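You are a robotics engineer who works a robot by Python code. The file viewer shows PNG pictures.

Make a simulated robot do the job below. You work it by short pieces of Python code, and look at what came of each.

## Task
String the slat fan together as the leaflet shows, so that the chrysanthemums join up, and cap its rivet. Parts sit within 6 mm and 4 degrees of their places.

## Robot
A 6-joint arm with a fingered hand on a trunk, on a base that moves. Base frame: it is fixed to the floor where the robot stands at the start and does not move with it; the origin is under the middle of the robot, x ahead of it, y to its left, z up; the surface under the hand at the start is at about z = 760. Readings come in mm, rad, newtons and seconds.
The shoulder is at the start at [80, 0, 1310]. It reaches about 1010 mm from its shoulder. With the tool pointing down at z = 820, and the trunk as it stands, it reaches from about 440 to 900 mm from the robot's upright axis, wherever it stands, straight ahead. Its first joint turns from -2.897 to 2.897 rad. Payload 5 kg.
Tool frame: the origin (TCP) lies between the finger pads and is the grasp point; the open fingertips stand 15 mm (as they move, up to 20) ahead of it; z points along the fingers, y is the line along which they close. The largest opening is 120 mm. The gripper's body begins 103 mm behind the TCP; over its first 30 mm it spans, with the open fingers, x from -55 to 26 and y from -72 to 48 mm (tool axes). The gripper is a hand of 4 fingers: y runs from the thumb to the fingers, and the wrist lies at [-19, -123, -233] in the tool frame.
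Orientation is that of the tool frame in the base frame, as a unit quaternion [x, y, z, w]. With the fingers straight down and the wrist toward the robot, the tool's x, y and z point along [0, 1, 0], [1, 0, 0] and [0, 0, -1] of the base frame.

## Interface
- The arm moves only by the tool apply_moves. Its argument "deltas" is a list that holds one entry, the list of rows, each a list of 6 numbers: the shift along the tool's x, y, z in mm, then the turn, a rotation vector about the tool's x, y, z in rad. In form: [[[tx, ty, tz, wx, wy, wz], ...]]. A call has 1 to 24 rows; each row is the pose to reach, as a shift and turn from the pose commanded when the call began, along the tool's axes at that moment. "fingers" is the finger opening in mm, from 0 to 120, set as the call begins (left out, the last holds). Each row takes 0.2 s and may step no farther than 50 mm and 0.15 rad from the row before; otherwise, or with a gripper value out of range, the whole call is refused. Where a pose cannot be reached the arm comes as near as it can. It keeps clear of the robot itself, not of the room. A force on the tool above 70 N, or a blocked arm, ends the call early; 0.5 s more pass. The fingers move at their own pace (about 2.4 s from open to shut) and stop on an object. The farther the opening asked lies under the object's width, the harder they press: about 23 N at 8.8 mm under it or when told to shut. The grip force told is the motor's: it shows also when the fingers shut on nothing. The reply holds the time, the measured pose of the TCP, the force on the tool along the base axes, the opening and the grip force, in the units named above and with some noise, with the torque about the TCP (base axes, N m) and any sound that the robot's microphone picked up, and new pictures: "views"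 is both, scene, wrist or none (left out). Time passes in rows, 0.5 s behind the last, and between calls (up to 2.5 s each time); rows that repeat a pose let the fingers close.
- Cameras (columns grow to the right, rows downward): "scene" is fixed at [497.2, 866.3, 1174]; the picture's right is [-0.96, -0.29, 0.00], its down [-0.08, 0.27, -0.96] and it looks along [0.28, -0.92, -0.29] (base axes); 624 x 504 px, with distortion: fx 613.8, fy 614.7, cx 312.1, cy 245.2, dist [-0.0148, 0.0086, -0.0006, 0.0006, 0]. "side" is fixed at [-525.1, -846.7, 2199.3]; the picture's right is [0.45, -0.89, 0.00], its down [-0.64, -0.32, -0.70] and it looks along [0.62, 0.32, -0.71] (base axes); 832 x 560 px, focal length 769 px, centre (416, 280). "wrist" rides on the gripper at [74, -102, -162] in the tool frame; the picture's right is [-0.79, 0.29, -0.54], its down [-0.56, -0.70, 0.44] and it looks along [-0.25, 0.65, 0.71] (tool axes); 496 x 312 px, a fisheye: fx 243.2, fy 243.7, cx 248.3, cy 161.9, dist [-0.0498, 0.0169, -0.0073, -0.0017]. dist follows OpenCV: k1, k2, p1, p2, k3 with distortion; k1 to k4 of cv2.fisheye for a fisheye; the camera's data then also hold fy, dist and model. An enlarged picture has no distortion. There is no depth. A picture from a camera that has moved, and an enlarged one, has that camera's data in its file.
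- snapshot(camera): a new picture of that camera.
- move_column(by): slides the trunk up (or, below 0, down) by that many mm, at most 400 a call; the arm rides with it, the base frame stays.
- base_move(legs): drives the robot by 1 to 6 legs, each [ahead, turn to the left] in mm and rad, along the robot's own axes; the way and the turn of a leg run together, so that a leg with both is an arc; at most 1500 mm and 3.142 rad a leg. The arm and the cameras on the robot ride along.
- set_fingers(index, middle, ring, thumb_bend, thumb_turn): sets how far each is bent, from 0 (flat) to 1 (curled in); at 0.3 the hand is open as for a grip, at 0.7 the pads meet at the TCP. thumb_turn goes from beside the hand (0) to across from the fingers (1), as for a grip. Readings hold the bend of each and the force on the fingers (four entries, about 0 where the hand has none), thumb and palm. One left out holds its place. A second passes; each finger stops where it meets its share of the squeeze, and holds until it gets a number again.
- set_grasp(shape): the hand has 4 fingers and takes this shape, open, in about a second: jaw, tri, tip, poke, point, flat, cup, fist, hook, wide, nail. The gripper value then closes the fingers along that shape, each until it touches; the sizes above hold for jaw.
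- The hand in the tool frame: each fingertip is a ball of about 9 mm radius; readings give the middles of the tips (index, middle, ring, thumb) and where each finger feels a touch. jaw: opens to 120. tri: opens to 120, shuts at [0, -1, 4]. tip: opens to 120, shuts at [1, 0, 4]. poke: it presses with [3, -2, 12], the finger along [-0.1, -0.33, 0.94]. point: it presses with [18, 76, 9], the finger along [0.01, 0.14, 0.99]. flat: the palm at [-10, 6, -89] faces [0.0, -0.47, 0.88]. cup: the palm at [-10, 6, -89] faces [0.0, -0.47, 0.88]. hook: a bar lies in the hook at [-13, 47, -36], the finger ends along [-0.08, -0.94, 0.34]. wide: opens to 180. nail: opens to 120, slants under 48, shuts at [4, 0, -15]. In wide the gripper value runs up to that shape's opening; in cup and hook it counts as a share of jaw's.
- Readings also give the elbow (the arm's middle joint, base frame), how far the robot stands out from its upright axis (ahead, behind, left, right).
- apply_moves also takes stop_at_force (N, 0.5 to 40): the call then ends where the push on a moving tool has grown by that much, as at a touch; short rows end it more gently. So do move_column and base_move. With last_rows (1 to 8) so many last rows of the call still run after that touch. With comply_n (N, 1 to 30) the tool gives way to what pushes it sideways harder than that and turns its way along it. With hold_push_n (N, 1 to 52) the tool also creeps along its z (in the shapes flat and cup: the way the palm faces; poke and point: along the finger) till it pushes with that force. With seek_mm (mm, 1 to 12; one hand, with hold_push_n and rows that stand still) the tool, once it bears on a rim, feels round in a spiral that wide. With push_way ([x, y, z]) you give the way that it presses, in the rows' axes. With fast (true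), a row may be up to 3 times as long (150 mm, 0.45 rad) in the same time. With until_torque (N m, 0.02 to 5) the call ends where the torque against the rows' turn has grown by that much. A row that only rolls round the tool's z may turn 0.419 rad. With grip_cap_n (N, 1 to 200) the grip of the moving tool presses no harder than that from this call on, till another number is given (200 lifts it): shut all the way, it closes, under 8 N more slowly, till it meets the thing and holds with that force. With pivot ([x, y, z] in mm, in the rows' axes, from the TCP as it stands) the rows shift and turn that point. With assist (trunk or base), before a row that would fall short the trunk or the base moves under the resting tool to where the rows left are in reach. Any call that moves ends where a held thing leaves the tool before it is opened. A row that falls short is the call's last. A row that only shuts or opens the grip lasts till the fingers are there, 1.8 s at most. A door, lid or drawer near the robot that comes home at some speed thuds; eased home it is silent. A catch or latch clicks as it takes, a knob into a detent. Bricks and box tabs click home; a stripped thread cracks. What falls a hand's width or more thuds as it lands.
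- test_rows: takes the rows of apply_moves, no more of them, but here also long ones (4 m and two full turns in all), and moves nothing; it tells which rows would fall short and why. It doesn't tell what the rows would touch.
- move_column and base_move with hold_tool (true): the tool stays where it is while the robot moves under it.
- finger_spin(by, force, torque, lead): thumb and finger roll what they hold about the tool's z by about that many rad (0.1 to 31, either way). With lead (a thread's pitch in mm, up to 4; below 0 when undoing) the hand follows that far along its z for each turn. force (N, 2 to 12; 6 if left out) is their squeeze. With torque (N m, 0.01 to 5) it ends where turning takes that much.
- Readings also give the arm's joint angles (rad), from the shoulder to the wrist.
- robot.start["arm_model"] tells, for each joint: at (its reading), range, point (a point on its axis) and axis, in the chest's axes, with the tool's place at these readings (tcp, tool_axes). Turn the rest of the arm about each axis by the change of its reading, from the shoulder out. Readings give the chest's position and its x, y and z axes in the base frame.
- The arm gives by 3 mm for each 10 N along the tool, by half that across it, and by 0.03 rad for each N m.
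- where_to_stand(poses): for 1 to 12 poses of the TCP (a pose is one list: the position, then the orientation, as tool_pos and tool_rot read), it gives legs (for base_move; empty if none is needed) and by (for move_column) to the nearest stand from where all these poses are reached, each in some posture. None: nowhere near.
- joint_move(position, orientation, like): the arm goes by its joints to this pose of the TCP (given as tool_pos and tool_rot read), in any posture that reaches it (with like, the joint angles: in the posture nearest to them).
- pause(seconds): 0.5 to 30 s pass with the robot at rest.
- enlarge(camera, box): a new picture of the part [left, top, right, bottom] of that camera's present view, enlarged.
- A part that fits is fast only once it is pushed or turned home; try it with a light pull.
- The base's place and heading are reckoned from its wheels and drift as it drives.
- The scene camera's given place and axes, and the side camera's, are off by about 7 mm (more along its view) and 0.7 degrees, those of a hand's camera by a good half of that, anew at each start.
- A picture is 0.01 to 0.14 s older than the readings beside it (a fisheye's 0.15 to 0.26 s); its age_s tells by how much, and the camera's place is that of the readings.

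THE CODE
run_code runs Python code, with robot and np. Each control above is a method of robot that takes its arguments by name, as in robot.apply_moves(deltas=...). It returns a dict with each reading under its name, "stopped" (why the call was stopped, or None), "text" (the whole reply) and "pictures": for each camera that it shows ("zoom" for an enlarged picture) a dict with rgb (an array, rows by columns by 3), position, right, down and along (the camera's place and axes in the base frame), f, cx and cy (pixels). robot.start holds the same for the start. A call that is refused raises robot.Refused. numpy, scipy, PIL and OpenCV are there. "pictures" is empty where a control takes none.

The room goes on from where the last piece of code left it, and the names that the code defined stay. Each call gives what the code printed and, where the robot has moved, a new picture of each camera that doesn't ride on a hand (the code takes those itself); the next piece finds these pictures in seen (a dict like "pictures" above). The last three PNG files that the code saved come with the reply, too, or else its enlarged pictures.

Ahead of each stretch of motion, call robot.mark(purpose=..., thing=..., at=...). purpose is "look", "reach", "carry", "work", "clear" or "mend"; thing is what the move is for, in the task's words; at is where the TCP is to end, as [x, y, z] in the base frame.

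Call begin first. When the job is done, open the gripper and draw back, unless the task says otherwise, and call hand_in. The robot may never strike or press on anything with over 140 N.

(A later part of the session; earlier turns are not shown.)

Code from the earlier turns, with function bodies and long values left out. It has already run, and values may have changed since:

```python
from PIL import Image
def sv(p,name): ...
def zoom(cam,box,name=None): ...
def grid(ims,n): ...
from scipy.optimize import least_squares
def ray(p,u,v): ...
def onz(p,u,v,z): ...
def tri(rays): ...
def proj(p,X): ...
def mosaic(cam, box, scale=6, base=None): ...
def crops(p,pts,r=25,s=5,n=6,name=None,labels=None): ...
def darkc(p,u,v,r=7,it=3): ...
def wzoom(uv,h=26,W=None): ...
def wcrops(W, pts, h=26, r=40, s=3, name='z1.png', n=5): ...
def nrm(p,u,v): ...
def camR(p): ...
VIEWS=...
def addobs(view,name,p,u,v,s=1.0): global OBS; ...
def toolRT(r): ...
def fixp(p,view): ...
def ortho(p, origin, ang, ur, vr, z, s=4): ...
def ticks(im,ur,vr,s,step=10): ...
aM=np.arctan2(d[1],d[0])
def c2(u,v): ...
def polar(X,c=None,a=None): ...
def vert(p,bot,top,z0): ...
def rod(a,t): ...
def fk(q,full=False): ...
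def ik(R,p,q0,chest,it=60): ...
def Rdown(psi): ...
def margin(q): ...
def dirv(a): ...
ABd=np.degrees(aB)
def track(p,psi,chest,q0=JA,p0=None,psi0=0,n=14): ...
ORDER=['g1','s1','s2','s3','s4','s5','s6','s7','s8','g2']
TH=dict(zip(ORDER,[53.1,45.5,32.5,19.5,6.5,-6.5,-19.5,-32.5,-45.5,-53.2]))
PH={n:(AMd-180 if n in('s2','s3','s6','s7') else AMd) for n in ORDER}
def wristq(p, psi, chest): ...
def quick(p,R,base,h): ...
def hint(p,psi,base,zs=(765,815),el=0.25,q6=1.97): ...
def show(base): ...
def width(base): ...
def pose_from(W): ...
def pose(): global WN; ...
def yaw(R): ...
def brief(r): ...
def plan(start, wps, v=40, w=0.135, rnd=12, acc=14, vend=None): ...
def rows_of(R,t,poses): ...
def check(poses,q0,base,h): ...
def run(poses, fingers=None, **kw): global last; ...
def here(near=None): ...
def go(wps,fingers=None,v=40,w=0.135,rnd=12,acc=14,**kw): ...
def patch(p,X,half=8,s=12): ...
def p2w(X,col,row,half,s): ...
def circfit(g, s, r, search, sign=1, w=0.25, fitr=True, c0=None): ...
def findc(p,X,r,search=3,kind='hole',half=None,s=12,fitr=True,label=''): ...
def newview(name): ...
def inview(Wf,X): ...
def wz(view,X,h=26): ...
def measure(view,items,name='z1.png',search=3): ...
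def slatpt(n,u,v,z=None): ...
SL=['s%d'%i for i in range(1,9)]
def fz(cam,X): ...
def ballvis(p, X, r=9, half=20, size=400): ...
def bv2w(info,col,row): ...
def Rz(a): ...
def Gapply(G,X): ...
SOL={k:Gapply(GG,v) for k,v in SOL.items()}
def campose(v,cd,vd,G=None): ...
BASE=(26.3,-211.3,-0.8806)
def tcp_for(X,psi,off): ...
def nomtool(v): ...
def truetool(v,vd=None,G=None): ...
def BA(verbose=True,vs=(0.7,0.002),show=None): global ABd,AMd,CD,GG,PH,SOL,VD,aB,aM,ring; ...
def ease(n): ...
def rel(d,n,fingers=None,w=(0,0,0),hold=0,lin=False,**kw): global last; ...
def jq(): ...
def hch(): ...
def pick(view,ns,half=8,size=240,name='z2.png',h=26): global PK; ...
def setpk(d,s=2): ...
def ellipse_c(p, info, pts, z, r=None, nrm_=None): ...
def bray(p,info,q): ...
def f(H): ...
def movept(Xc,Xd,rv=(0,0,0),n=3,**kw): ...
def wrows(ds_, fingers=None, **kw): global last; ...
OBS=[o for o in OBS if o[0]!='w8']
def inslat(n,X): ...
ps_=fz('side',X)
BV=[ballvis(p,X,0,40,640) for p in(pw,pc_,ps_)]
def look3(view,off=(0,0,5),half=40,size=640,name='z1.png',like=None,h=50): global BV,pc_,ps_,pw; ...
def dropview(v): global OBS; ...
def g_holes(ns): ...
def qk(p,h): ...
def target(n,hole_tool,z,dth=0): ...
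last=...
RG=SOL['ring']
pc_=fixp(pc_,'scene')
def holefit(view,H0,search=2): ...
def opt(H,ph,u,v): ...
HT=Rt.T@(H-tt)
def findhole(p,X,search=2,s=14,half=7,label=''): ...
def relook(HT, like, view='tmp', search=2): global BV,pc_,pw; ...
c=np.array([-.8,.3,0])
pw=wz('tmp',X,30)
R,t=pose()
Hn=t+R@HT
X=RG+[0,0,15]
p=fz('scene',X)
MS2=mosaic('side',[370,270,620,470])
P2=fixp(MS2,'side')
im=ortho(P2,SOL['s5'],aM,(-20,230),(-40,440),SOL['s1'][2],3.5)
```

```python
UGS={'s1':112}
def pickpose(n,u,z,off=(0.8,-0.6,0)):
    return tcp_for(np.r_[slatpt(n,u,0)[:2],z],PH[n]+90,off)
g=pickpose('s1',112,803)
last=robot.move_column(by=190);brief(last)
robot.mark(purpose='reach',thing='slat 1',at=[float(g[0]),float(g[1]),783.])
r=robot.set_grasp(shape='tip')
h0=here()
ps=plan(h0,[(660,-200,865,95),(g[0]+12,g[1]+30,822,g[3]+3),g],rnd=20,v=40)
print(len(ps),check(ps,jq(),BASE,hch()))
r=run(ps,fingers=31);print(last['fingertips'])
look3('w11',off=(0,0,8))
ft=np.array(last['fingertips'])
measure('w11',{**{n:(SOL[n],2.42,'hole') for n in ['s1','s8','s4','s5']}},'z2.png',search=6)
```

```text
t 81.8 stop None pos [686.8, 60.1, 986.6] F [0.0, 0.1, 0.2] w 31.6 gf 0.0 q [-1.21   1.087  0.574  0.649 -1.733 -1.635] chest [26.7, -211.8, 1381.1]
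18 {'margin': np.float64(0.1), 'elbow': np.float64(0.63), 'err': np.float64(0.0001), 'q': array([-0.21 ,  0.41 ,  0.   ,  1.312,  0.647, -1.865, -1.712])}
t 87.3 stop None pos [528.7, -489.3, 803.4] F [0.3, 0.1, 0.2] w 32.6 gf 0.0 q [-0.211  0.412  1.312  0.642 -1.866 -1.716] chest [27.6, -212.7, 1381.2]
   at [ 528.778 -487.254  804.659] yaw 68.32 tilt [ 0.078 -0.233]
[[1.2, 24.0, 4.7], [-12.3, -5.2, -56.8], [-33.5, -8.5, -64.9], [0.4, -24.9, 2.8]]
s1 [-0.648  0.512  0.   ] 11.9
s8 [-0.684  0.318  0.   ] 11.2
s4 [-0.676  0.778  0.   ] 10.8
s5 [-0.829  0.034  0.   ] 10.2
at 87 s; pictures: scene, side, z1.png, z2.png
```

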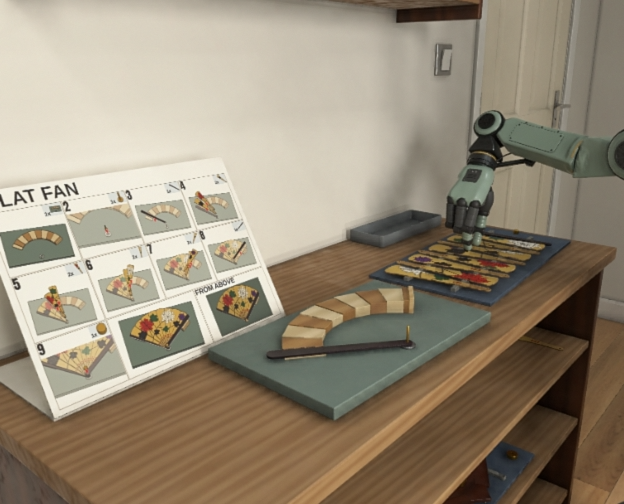

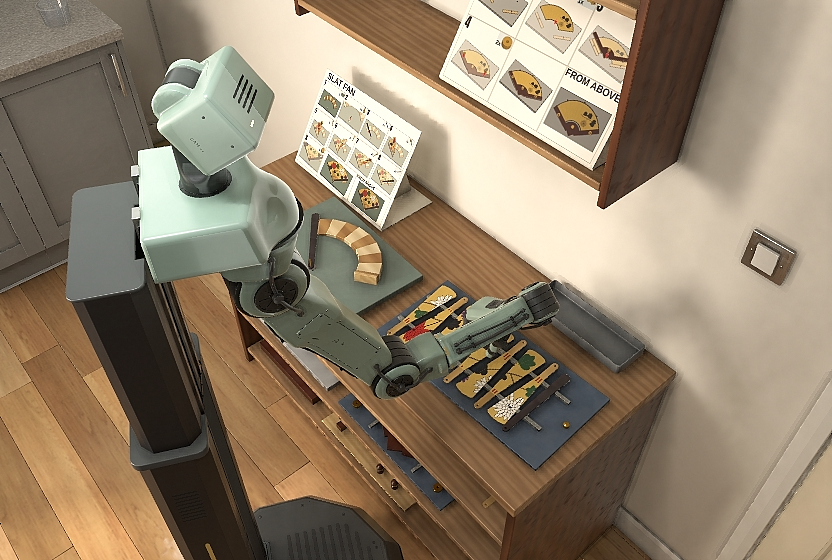

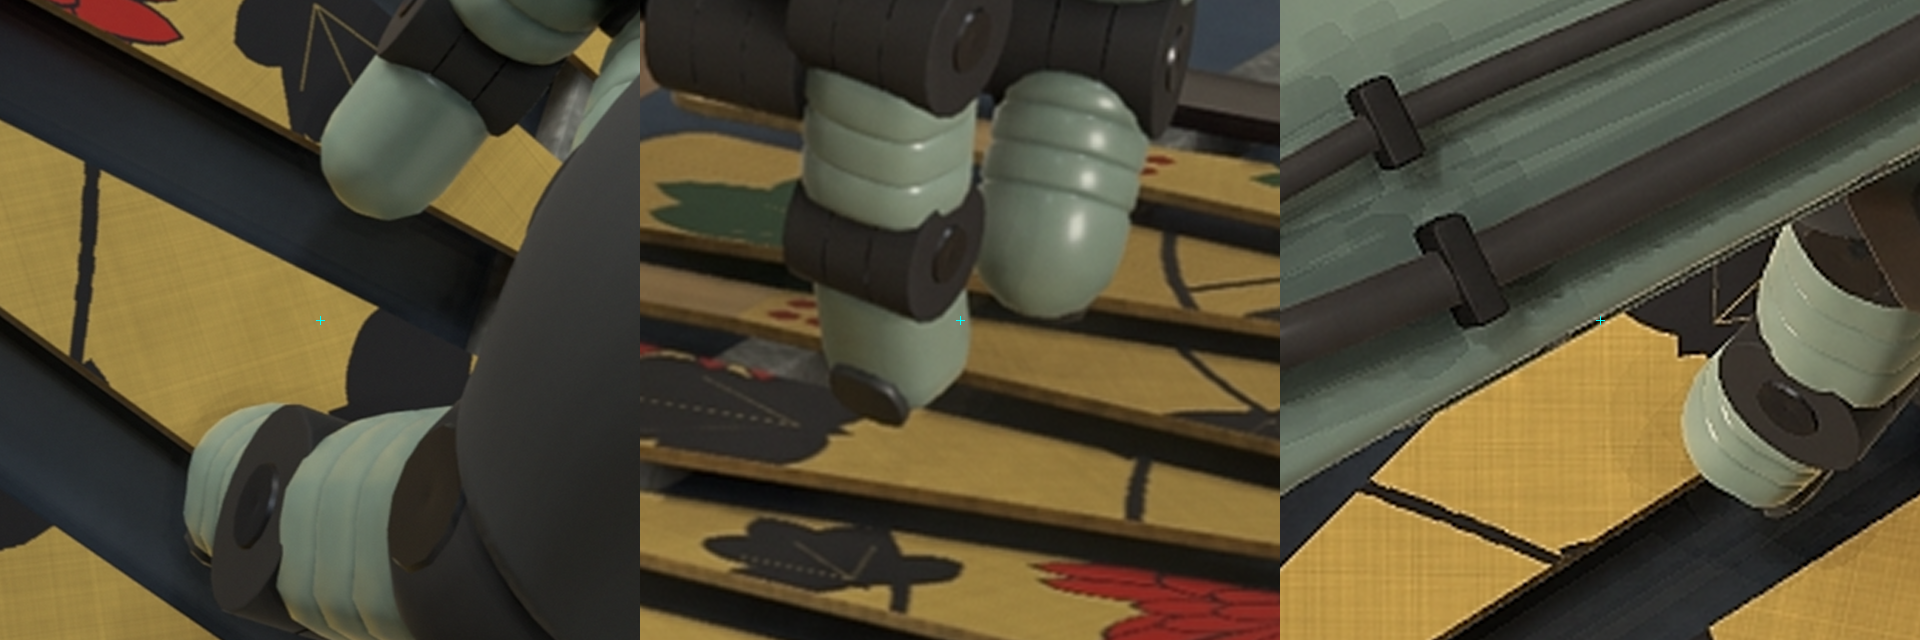

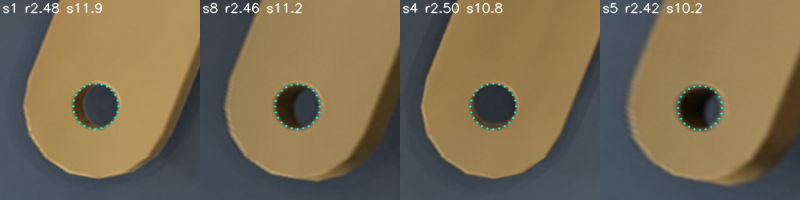

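```python
def regview(view,vs=(1.0,0.003),keep=False):
    global OBS
    ob=[o for o in OBS if o[0]==view];sc=np.array([1,1,1,.001,.001,.001])
    def f(x):
        R,t=campose(view,CD,{view:x*sc});r=[]
        for _,n,xy,s in ob:
            c=(SOL[n]-t)@R;r.append((c[:2]/c[2]-xy)/max(s,0.12/np.linalg.norm(c)))
        return np.r_[np.ravel(r),x*sc/np.array([vs[0]]*3+[vs[1]]*3)]
    s=least_squares(f,np.zeros(6),loss='soft_l1',f_scale=2);VD[view]=s.x*sc
    print(view,'reg',s.x,'res max %.1f'%np.abs(s.fun[:-6]).max())
    if not keep: OBS=[o for o in OBS if o[0]!=view]
measure('w11',{'d'+n:(SOL['d'+n],2.1,'dot') for n in ['s1','s8','s4']},'z2.png',search=1.5)
regview('w11')
Rt,tt=truetool('w11');R,t=pose();print(tt-t)
print('idx',inslat('s1',tt+Rt@ft[0]),'thb',inslat('s1',tt+Rt@ft[3]))
pw=fixp(pw,'w11')
def rebv(i,p_old,p_new,q): return ray(p_new,*proj(p_old,bv2w(BV[i][1],*q))[0])
pw_old=dict(pw);Ro,to=campose('w11',CD,{});pw_old.update(position=to,right=Ro[:,0],down=Ro[:,1],along=Ro[:,2])
Y,e=tri([rebv(0,pw_old,pw,(388,152)),bray(pc_,BV[1][1],(258,342))]);print('idx vis',inslat('s1',Y),e)
Y,e=tri([bray(pc_,BV[1][1],(414,245)),bray(ps_,BV[2][1],(477,435))]);print('thb vis',inslat('s1',Y),e)
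```

```text
ds1 [-0.56   0.559  0.   ] 7.9
ds8 [-0.732  0.491  0.   ] 7.1
ds4 [-0.554  0.471  0.   ] 7.3
w11 reg [ 0.538 -0.854 -0.095  1.498 -0.257 -0.311] res max 2.3
[ 0.6   -0.646  0.034]
idx [113.538 -24.328  21.057] thb [114.48   24.566  23.047]
idx vis [113.078 -24.679  21.231] [np.float64(0.7787848852282881), np.float64(0.7787848852281042)]
thb vis [112.911  27.119  21.194] [np.float64(0.24529172303050675), np.float64(0.2452917230303802)]
at 87 s; pictures: z2.png
```

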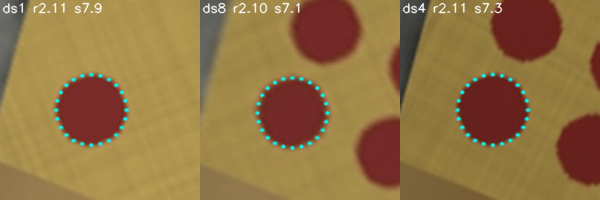

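```python
d=-0.3*dirv(PH['s1']-90)
r=wrows([d+[0,0,-4],d+[0,0,-9],d+[0,0,-14],d+[0,0,-18],d+[0,0,-20],d+[0,0,-21]],stop_at_force=4)
print(last['fingertips'],last.get('touch'))
look3('tmp',like='w11')
for n in ['s1','s3','s7']:
    p=fz('side',SOL[n]);Y,vis,s_=findc(p,SOL[n],2.42,4,'hole');print(n,inslat(n,Y),round(s_,1))
```

```text
t 89.1 stop None pos [528.5, -490.1, 783.2] F [0.7, -1.0, -0.3] w 32.6 gf 0.0 q [-0.209  0.412  1.251  0.632 -1.819 -1.756] chest [27.8, -212.6, 1381.2]
   at [ 528.924 -488.912  784.075] moved [  0.146  -1.658 -20.584] yaw 68.36 tilt [ 0.075 -0.385] None [0.2, 0.0, 0.1, 0.0, 0.0, 0.1]
[[1.2, 24.0, 4.7], [-12.3, -5.2, -56.8], [-33.5, -8.5, -64.9], [0.4, -24.9, 2.8]] None
s1 [0.197 3.507 0.   ] 13.1
s3 [-1.942  4.57   0.   ] 0.5
s7 [-1.623  2.875  0.   ] 2.7
at 89 s; pictures: scene, side, z1.png
```

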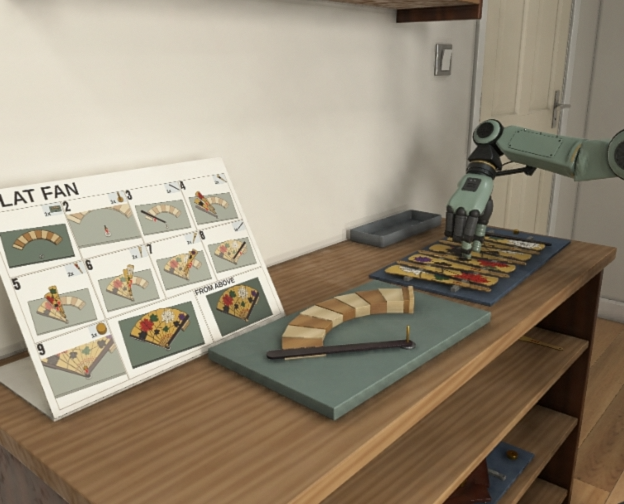

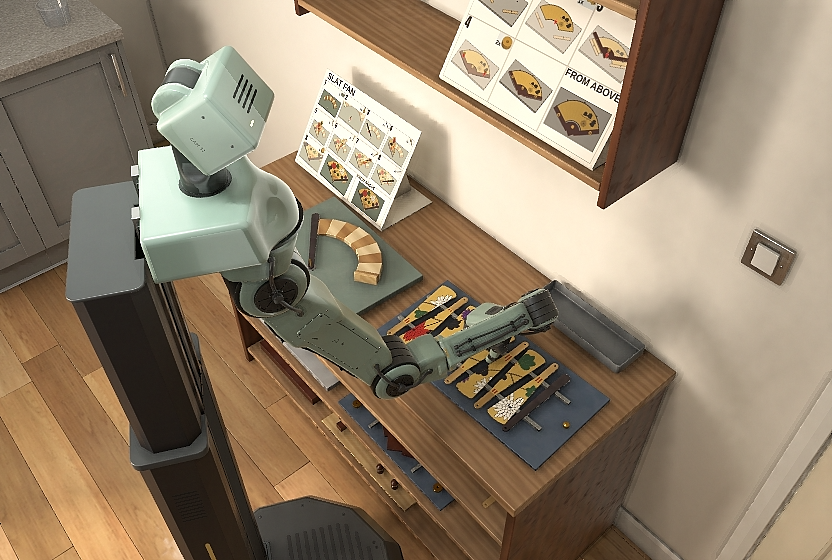

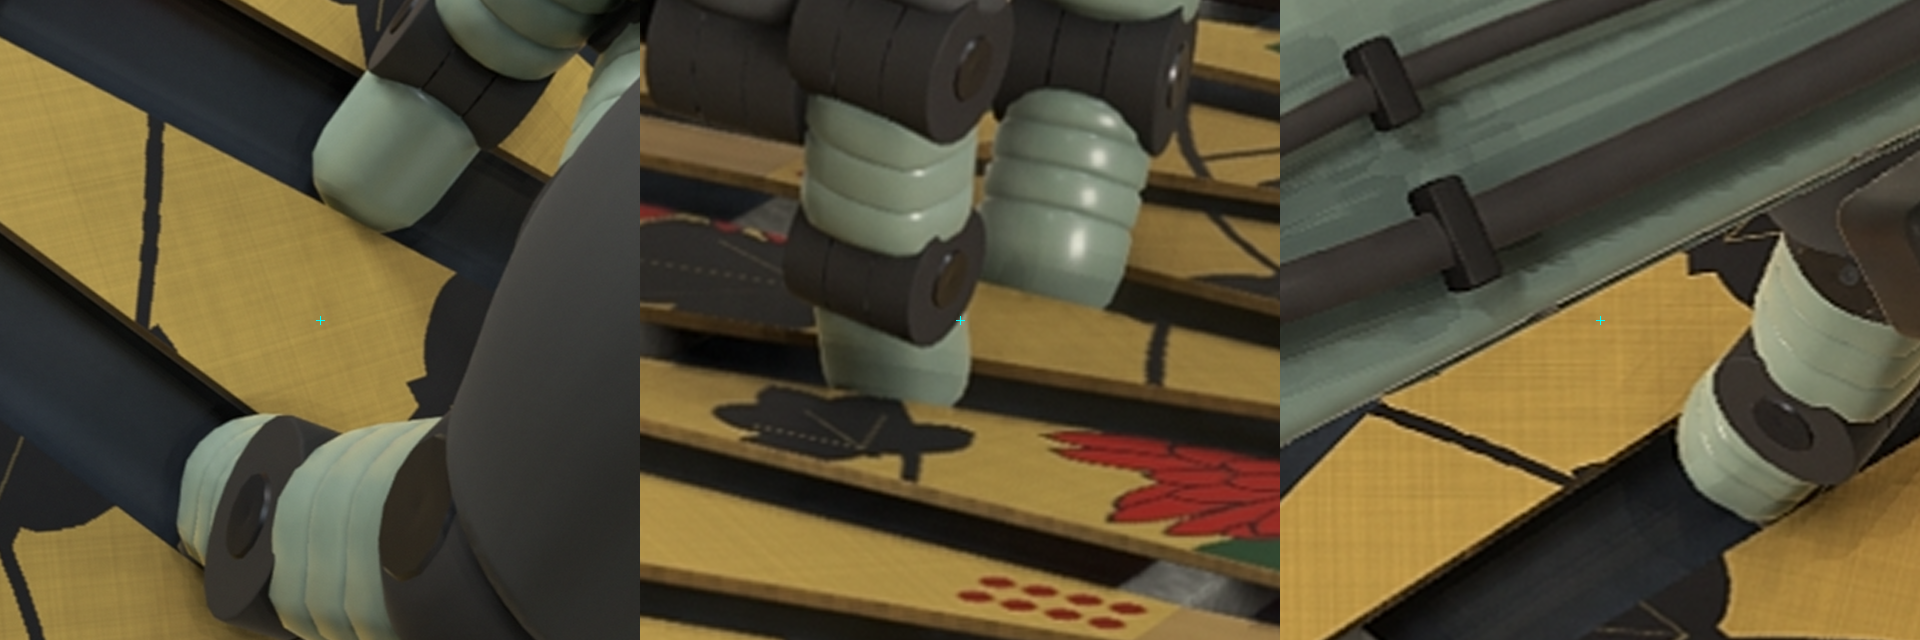

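```python
r=wrows([(0,0,-0.7)]*5,fingers=0,grip_cap_n=12)
print(last['fingertips'],last.get('touch'))
look3('tmp',like='w11',name='z2.png')
```

```text
t 91.1 stop None pos [528.3, -490.1, 783.4] F [-0.7, 0.5, 3.3] w 28.5 gf 12.0 q [-0.211  0.412  1.251  0.63  -1.819 -1.756] chest [27.4, -212.4, 1381.2]
   at [ 528.828 -488.797  784.242] moved [-0.096  0.116  0.168] yaw 68.36 tilt [ 0.079 -0.419] [-0.64, 0.29, 3.25] [10.6, 0.0, 0.0, 0.0, 10.4, 0.1]
[[1.2, 22.4, 3.4], [-11.2, -2.9, -69.7], [-33.4, -6.7, -76.9], [1.3, -21.1, 3.1]] [[0.5, 17.1, 6.8], None, None, [-0.2, -14.2, 6.0]]
at 91 s; pictures: scene, side, z2.png
```

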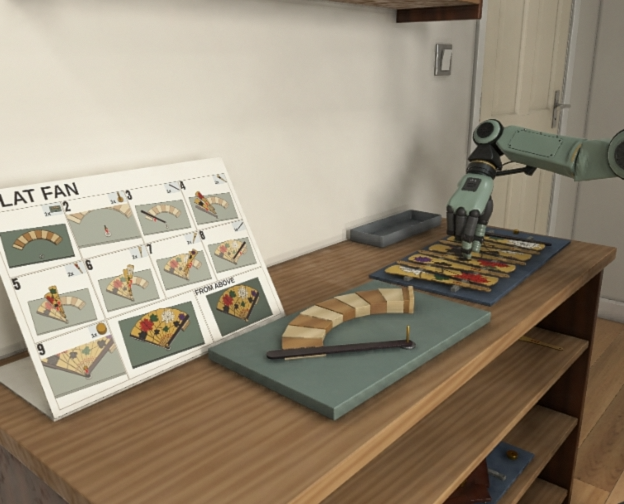

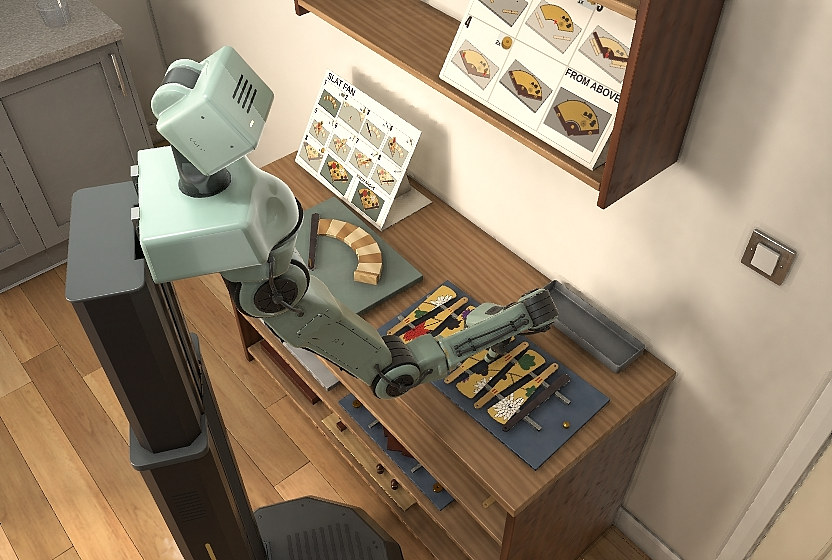

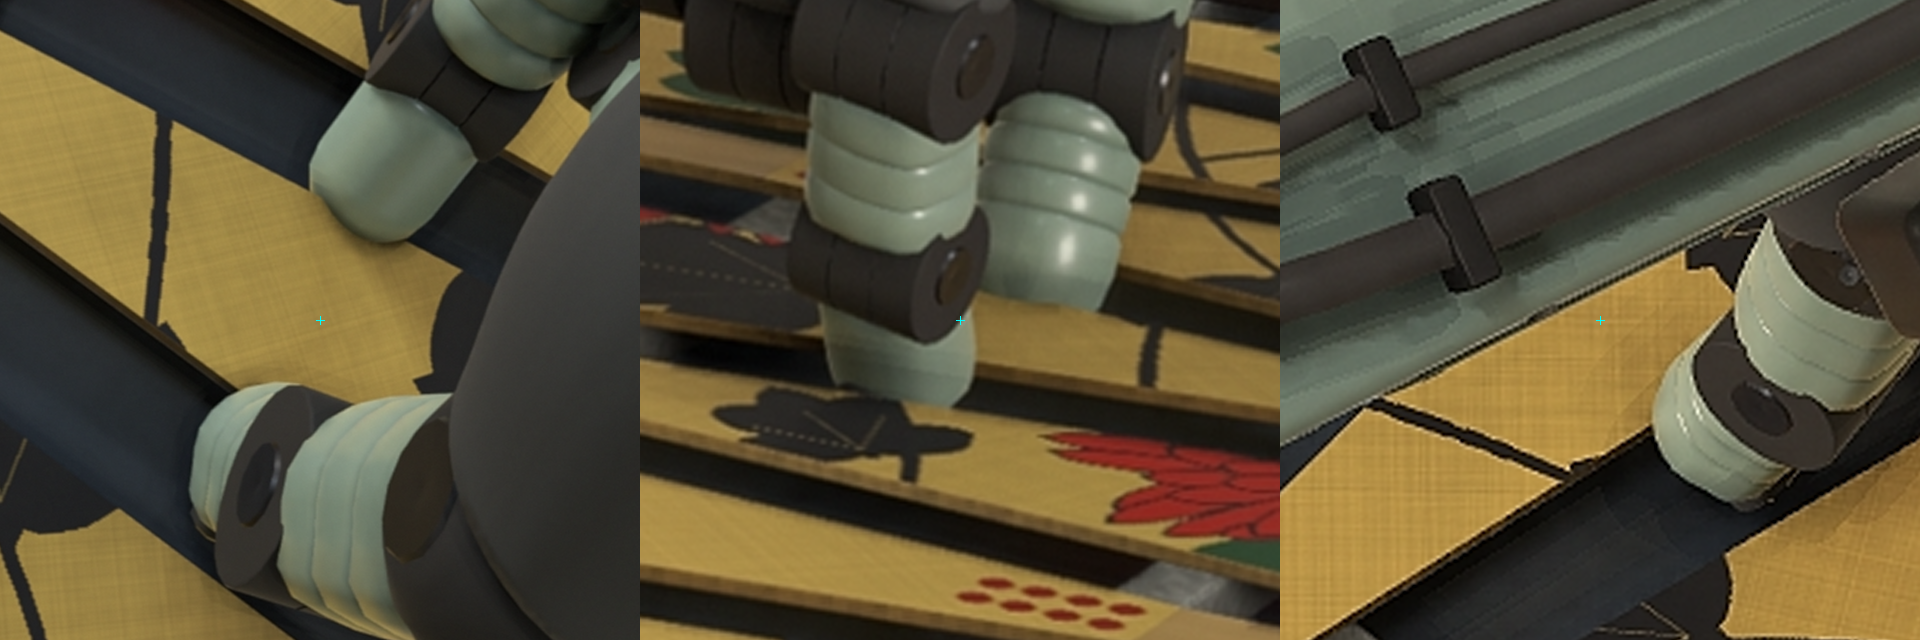

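```python
g=target('s1',[113,0,6],826,.6)
robot.mark(purpose='carry',thing='slat 1',at=[float(g[0]),float(g[1]),803.])
r=wrows([(0,0,2),(0,0,5),(0,0,8),(0,0,10),(0,0,10),(0,0,10),(0,0,10)])
print(last['fingertips'],last.get('touch'))
look3('tmp',like='w11',name='z2.png')
p=zoom('scene',[400,205,560,305],'z1.png')
Rt,tt=truetool('tmp');H,e,vs=holefit('tmp',tt+Rt@[113.5,-2,5.5],4);print(H,e,Rt.T@(H-tt));Image.fromarray(grid(vs,3)).save('z3.png')
```

```text
t 92.7 stop None pos [528.7, -489.4, 792.2] F [0.3, 0.1, 0.4] w 20.7 gf 12.0 q [-0.213  0.414  1.274  0.635 -1.838 -1.738] chest [27.7, -212.5, 1381.2]
   at [ 528.251 -487.554  792.683] moved [-0.577  1.243  8.44 ] yaw 68.36 tilt [ 0.12  -0.365] [0.42, -0.31, 0.1] [5.3, 0.0, 0.0, 0.1, 8.2, 0.0]
[[1.5, 15.8, 4.8], [-11.2, -2.9, -69.7], [-33.4, -5.3, -77.4], [0.7, -14.7, 1.8]] [[-4.2, 16.0, 12.9], None, None, [-4.3, -16.1, 11.7]]
[ 423.549 -449.279  785.132] 0.2528925893801711 [112.261  -2.664   7.146]
at 93 s; pictures: scene, side, z2.png, z1.png, z3.png
```

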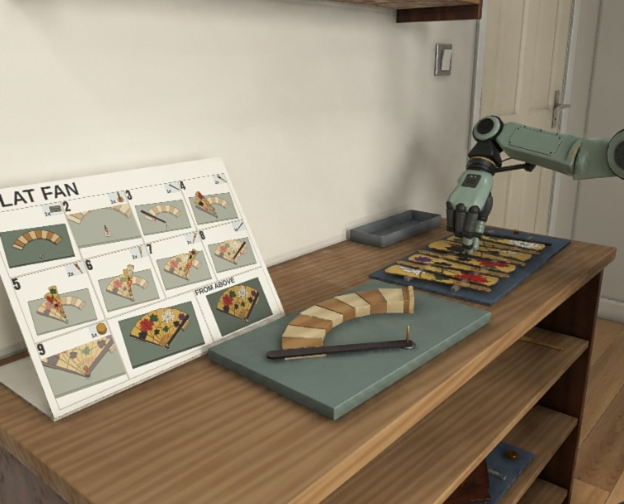

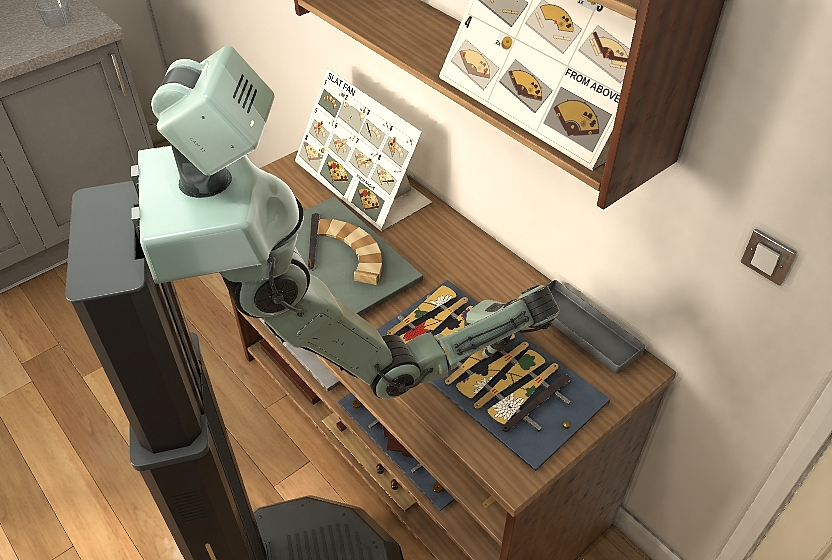

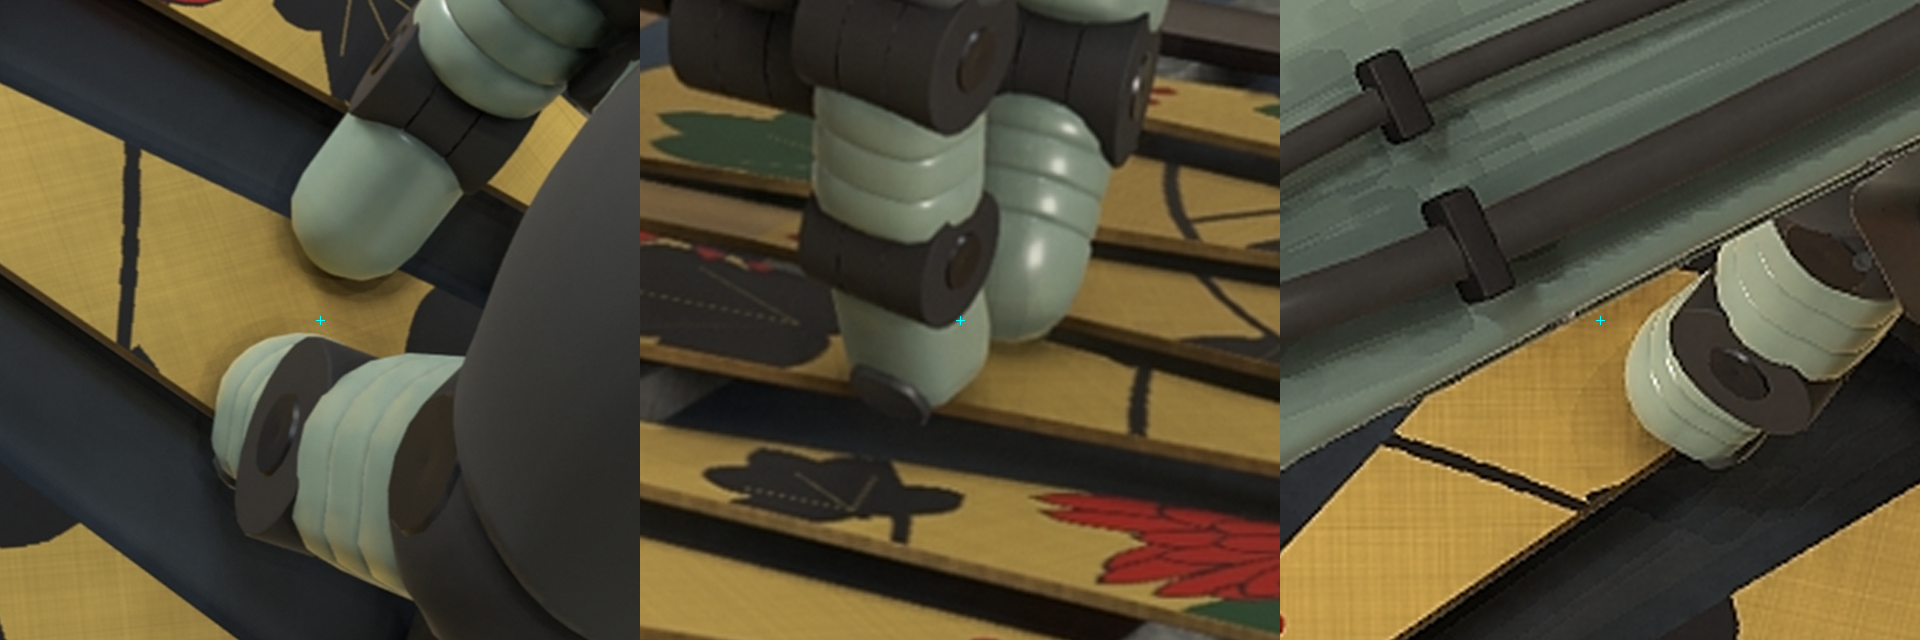

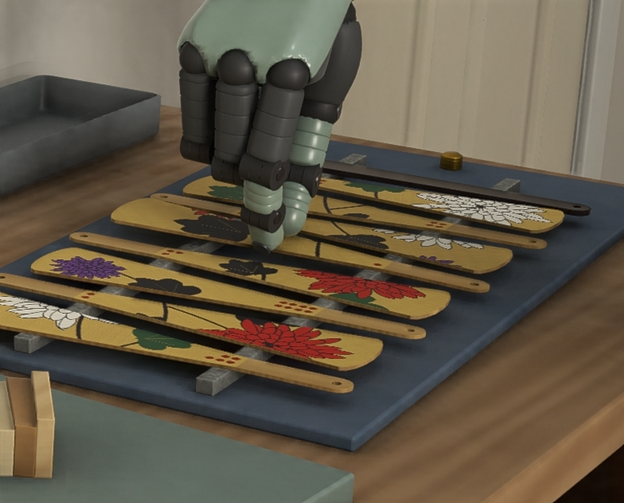

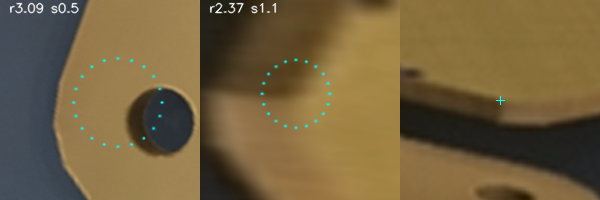

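```python
H,e,vs=holefit('tmp',tt+Rt@[113,-2,12],4);print(H,e,Rt.T@(H-tt),inslat('s1',H));Image.fromarray(grid(vs,3)).save('z3.png')
ph=PH['s1'];F0=H+208*dirv(ph)
pwf=wz('tmp',F0,40);pcf=fz('scene',F0);psf=fz('side',F0)
ims=[ticks(ortho(p,H,np.radians(ph),(170,230),(-40,40),H[2],7),(170,230),(-40,40),7,10) for p in(pwf,pcf,psf)]
Image.fromarray(grid(ims,3)).save('z1.png')
X=tt+Rt@[0,0,10]
Image.fromarray(grid([ballvis(p,X,0,22,880)[0] for p in (wz('tmp',X,26),fz('scene',X))],2)).save('z2.png')
```

```text
[ 423.005 -448.785  779.009] 1.244620741171278 [112.974  -2.384  13.265] [1.511 2.984 0.12 ]
at 93 s; pictures: z3.png, z1.png, z2.png
```

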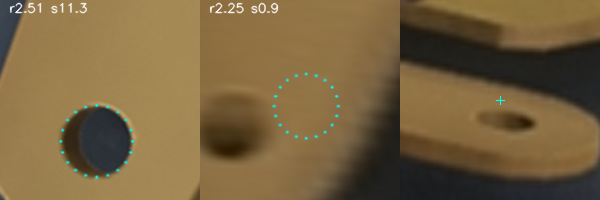

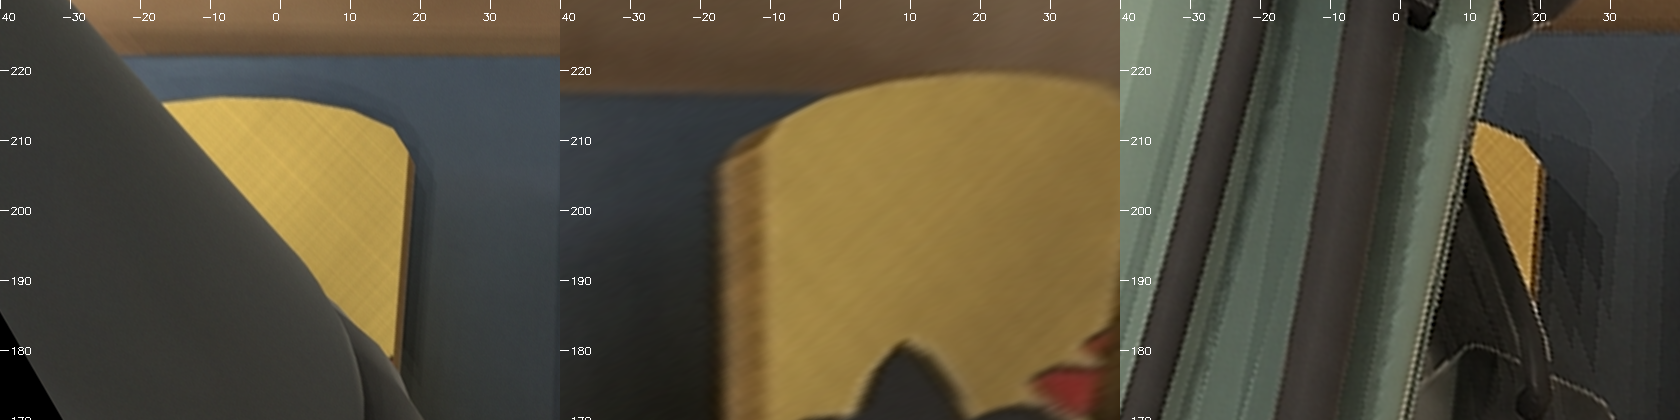

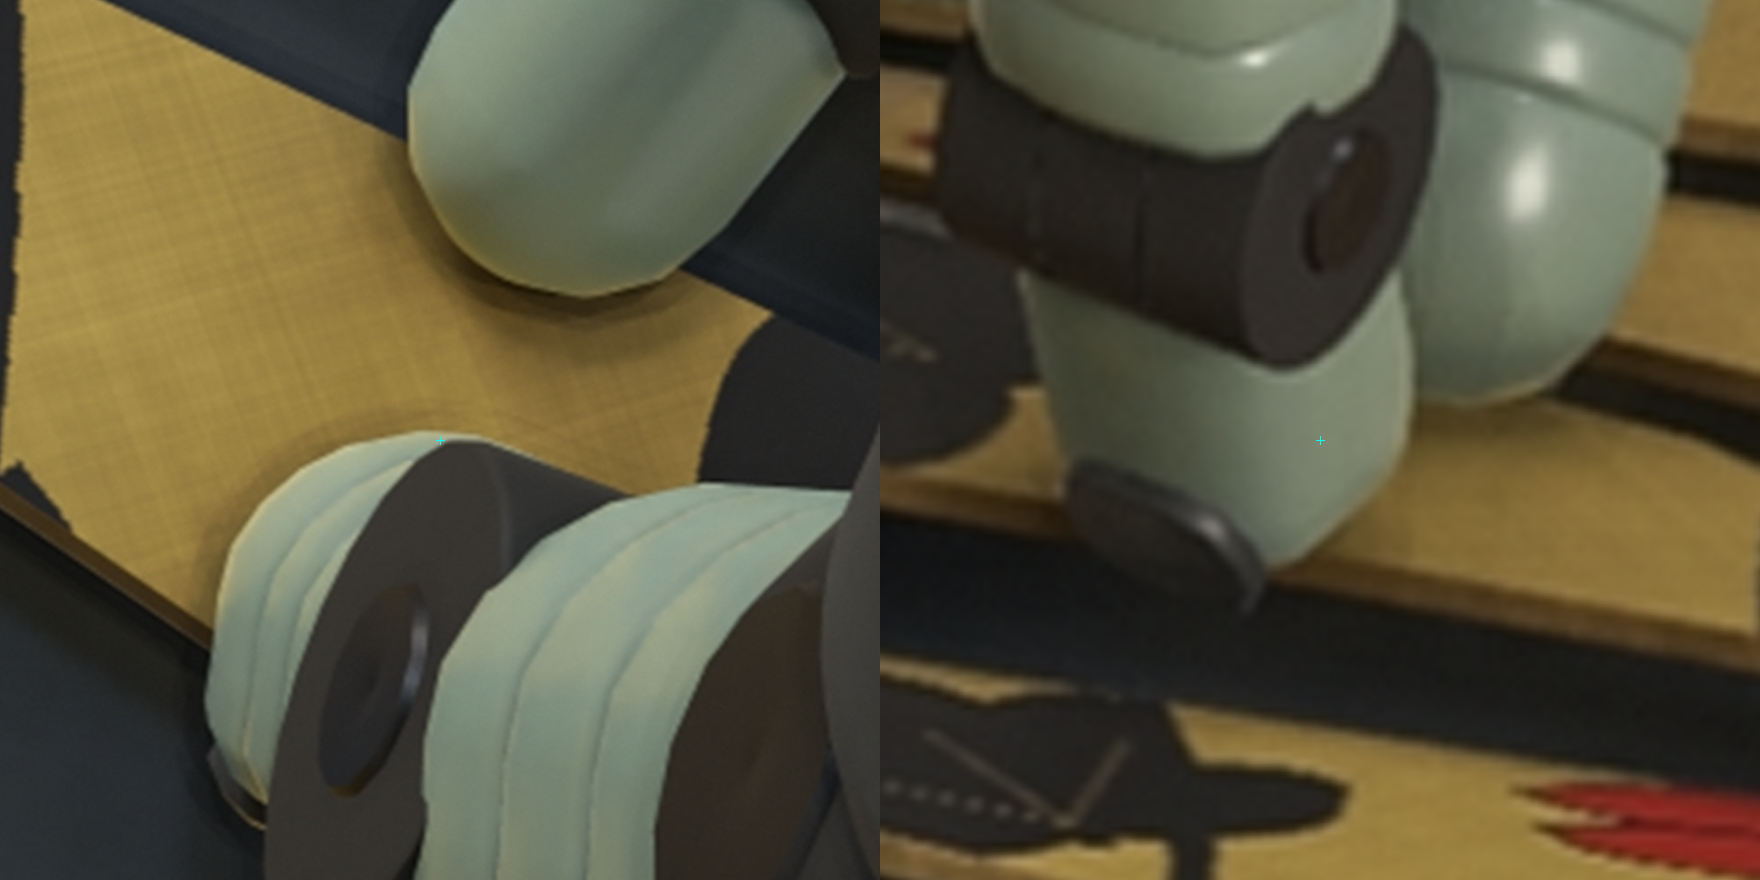

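```python
r=wrows([(0,0,3),(0,0,8),(0,0,13),(0,0,17),(0,0,19),(0,0,19)])
print(last['fingertips'],last.get('touch'))
dropview('tmp');newview('tmp');VD['tmp']=VD['w11'].copy();Rt,tt=truetool('tmp')
p=zoom('scene',[400,205,560,305],'z1.png')
X=tt+Rt@[113,-2,15];pw=wz('tmp',X,40);pc_=fz('scene',X);BV=[ballvis(p,X,0,25,500) for p in(pw,pc_)]
Image.fromarray(grid([b[0] for b in BV],2)).save('z2.png')
```

```text
t 94.0 stop None pos [528.7, -489.3, 812.4] F [0.5, 0.8, -0.1] w 20.7 gf 12.1 q [-0.211  0.414  1.333  0.646 -1.883 -1.703] chest [27.8, -212.6, 1381.2]
   at [ 529.453 -488.032  812.41 ] moved [ 1.203 -0.478 19.727] yaw 68.34 tilt [ 0.221 -0.417] None [4.5, 0.0, 0.1, 0.0, 5.7, 0.1]
[[1.5, 15.8, 4.8], [-10.8, -2.3, -69.0], [-33.4, -5.3, -77.4], [-0.7, -14.7, 1.8]] [[-4.8, 14.9, 12.6], None, None, [-6.1, -16.6, 10.5]]
at 94 s; pictures: scene, side, z1.png, z2.png
```

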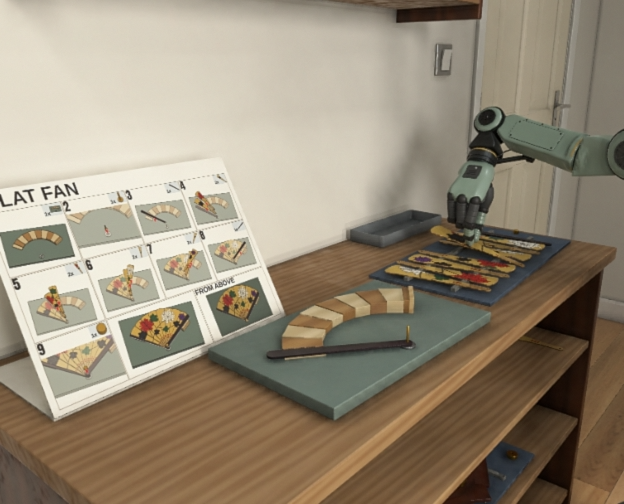

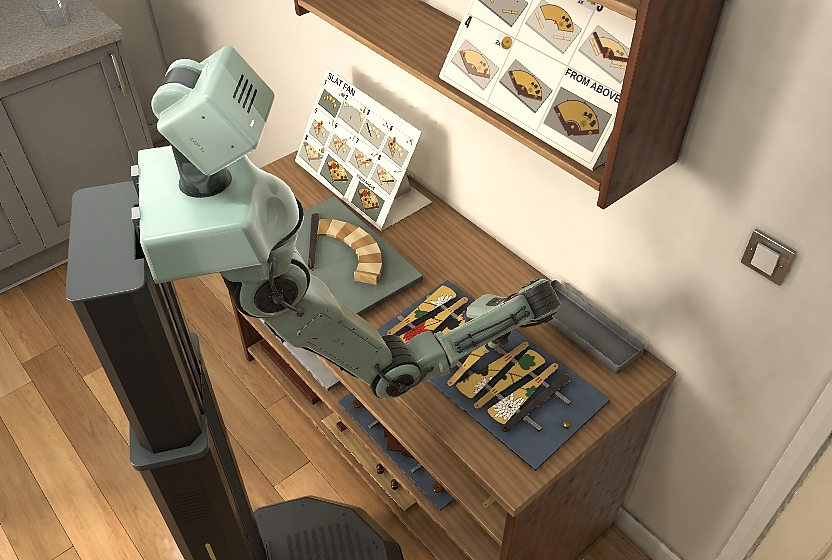

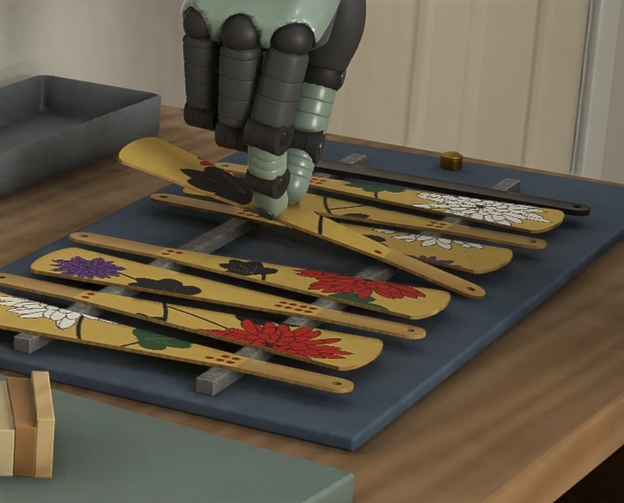

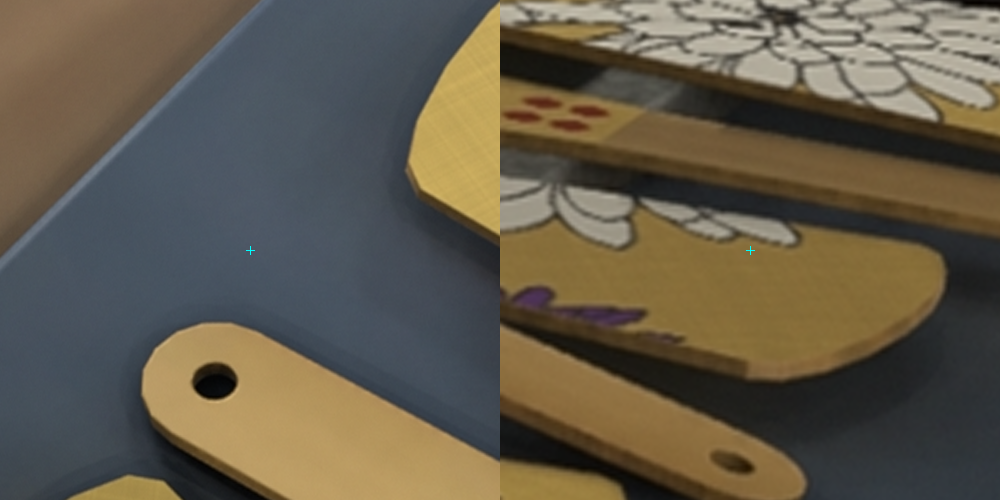

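```python
R,t=pose()
robot.mark(purpose='mend',thing='slat 1',at=[float(t[0]),float(t[1]),790.])
r=wrows([(0,0,-4),(0,0,-10),(0,0,-15),(0,0,-19),(0,0,-21.5),(0,0,-22.5)],stop_at_force=3)
print(last['fingertips'],last.get('touch'))
r=wrows([(0,0,0)]*4+[(0,0,3),(0,0,10),(0,0,16)],fingers=32)
print(last['fingertips'],last.get('touch'))
p=zoom('scene',[400,205,560,305],'z1.png')
```

```text
t 96.0 stop stopped in row 6: the force on the tool changed by as much as was asked; the commanded pose now lies on the row's line, as far along as the tool got pos [530.4, -489.7, 790.6] F [1.3, 0.6, 1.6] w 20.0 gf 11.7 q [-0.213  0.415  1.267  0.634 -1.833 -1.742] chest [27.6, -212.5, 1381.2]
   at [ 529.39  -487.273  789.861] moved [ -0.064   0.759 -22.549] yaw 68.37 tilt [-0.002 -0.274] None [8.4, 0.0, 0.0, 0.0, 19.7, 0.1]
[[1.5, 15.8, 4.8], [-10.8, -2.3, -69.0], [-33.4, -5.3, -77.4], [0.3, -15.1, 2.1]] [[-2.5, 15.5, 13.5], None, None, [-4.1, -16.2, 11.4]]
t 98.7 stop None pos [529.3, -489.6, 806.7] F [-0.1, 0.1, -0.6] w 29.3 gf 0.0 q [-0.211  0.414  1.318  0.642 -1.871 -1.714] chest [27.9, -212.6, 1381.2]
   at [ 530.327 -488.127  807.786] moved [ 0.938 -0.854 17.925] yaw 68.34 tilt [ 0.141 -0.311] None [0.0, 0.0, 0.0, 0.1, 0.0, 0.0]
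[[0.9, 24.8, 5.6], [-11.6, -4.9, -56.2], [-33.4, -7.7, -64.1], [0.3, -27.5, 4.2]] None
at 99 s; pictures: scene, side, z1.png
```

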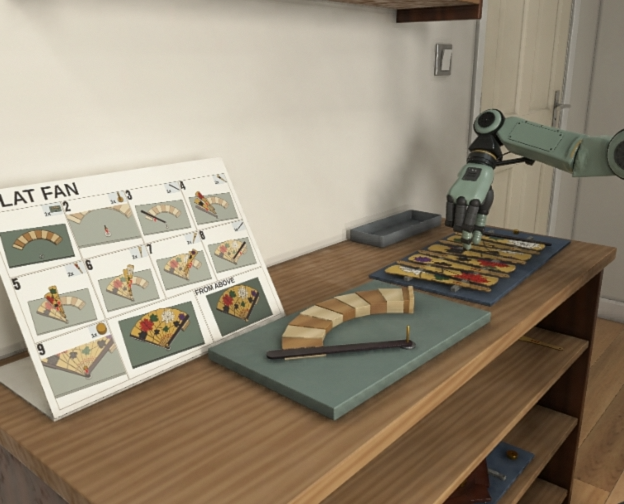

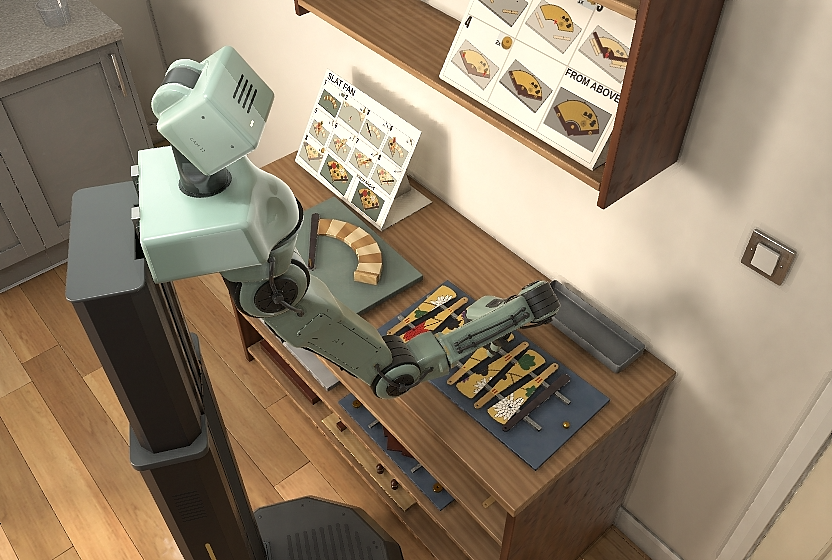

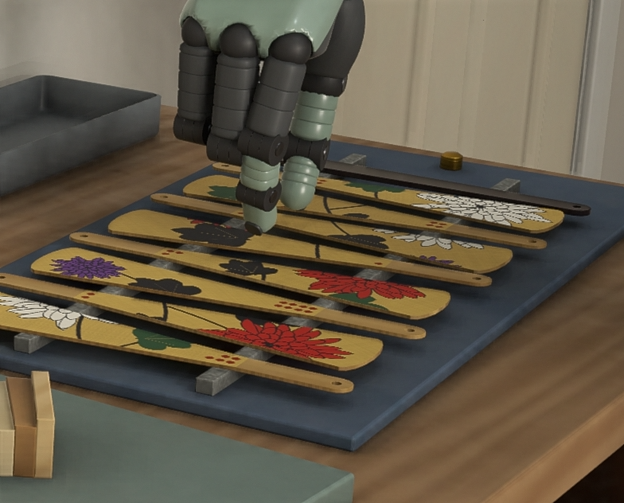

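```python
r=robot.set_grasp(shape='tri')
dropview('tmp');newview('w12')
measure('w12',{**{n:(SOL[n],2.42,'hole') for n in ['s8','s4','s5']},**{'d'+n:(SOL['d'+n],2.1,'dot') for n in ['s8','s4']}},'z2.png',search=2.5)
regview('w12')
CUR={n:(SOL[n].copy(),PH[n]) for n in ORDER}
ZTOP=SOL['s1'][2]
def locate(n,view,search=6,name='z1.png'):
    H0,ph0=CUR[n]
    get=(lambda X:wz(view,X)) if VIEWS[view]['cam']=='wrist' else (lambda X:fz(view,X))
    H,v1,s1=findc(get(H0),H0,2.42,search,'hole',label=n)
    D0=opt(H,ph0,52.9,-3.17)
    D,v2,s2=findc(get(D0),D0,2.1,2.4,'dot')
    d=D-H;ph=np.degrees(np.arctan2(d[1],d[0]))-np.degrees(np.arctan2(3.17,52.9));ph+=360*np.round((ph0-ph)/360)
    print(n,'moved',H-H0,'turn %.2f'%(ph-ph0),'dist %.2f'%np.linalg.norm(d),round(s1,1),round(s2,1))
    CUR[n]=(H,ph);return [v1,v2]
vs=locate('s1','w12');Image.fromarray(grid(vs,2)).save('z1.png')
TAP=6.6
def gripose(n,u,z):
    H,ph=CUR[n];return tcp_for(np.r_[opt(H,ph,u,0)[:2],z],ph+90+TAP,(0,-0.3,0))
for ug in(85,95,105):
    g=gripose('s1',ug,788);print(ug,g,hint(g,g[3],BASE,(785,815)))
    g=tcp_for(np.r_[opt(RG,ABd+46,ug,0)[:2],800],ABd+46+90+TAP,(0,0,0));print('   ',hint(g,g[3],BASE,(797,838)))
```

```text
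s8 [1.338 3.752 0.   ] 11.1
s4 [0.754 2.338 0.   ] 10.6
s5 [-3.514 -2.782  0.   ] 3.5
ds8 [-0.624 -2.232  0.   ] 7.4
ds4 [1.234 1.941 0.   ] 7.5
w12 reg [ -4.112  -3.072  -0.228   5.298 -15.456  -5.827] res max 19.6
s1 moved [-3.708 -0.841  0.   ] turn 2.05 dist 53.54 5.0 3.8
85 [ 499.039 -474.825  788.      76.779] (1400, 1540)
    (1100, 1230)
95 [ 508.447 -478.215  788.      76.779] (1390, 1530)
    (1070, 1190)
105 [ 517.855 -481.606  788.      76.779] (1380, 1520)
    (1060, 1130)
at 102 s; pictures: scene, side, z2.png, z1.png
```

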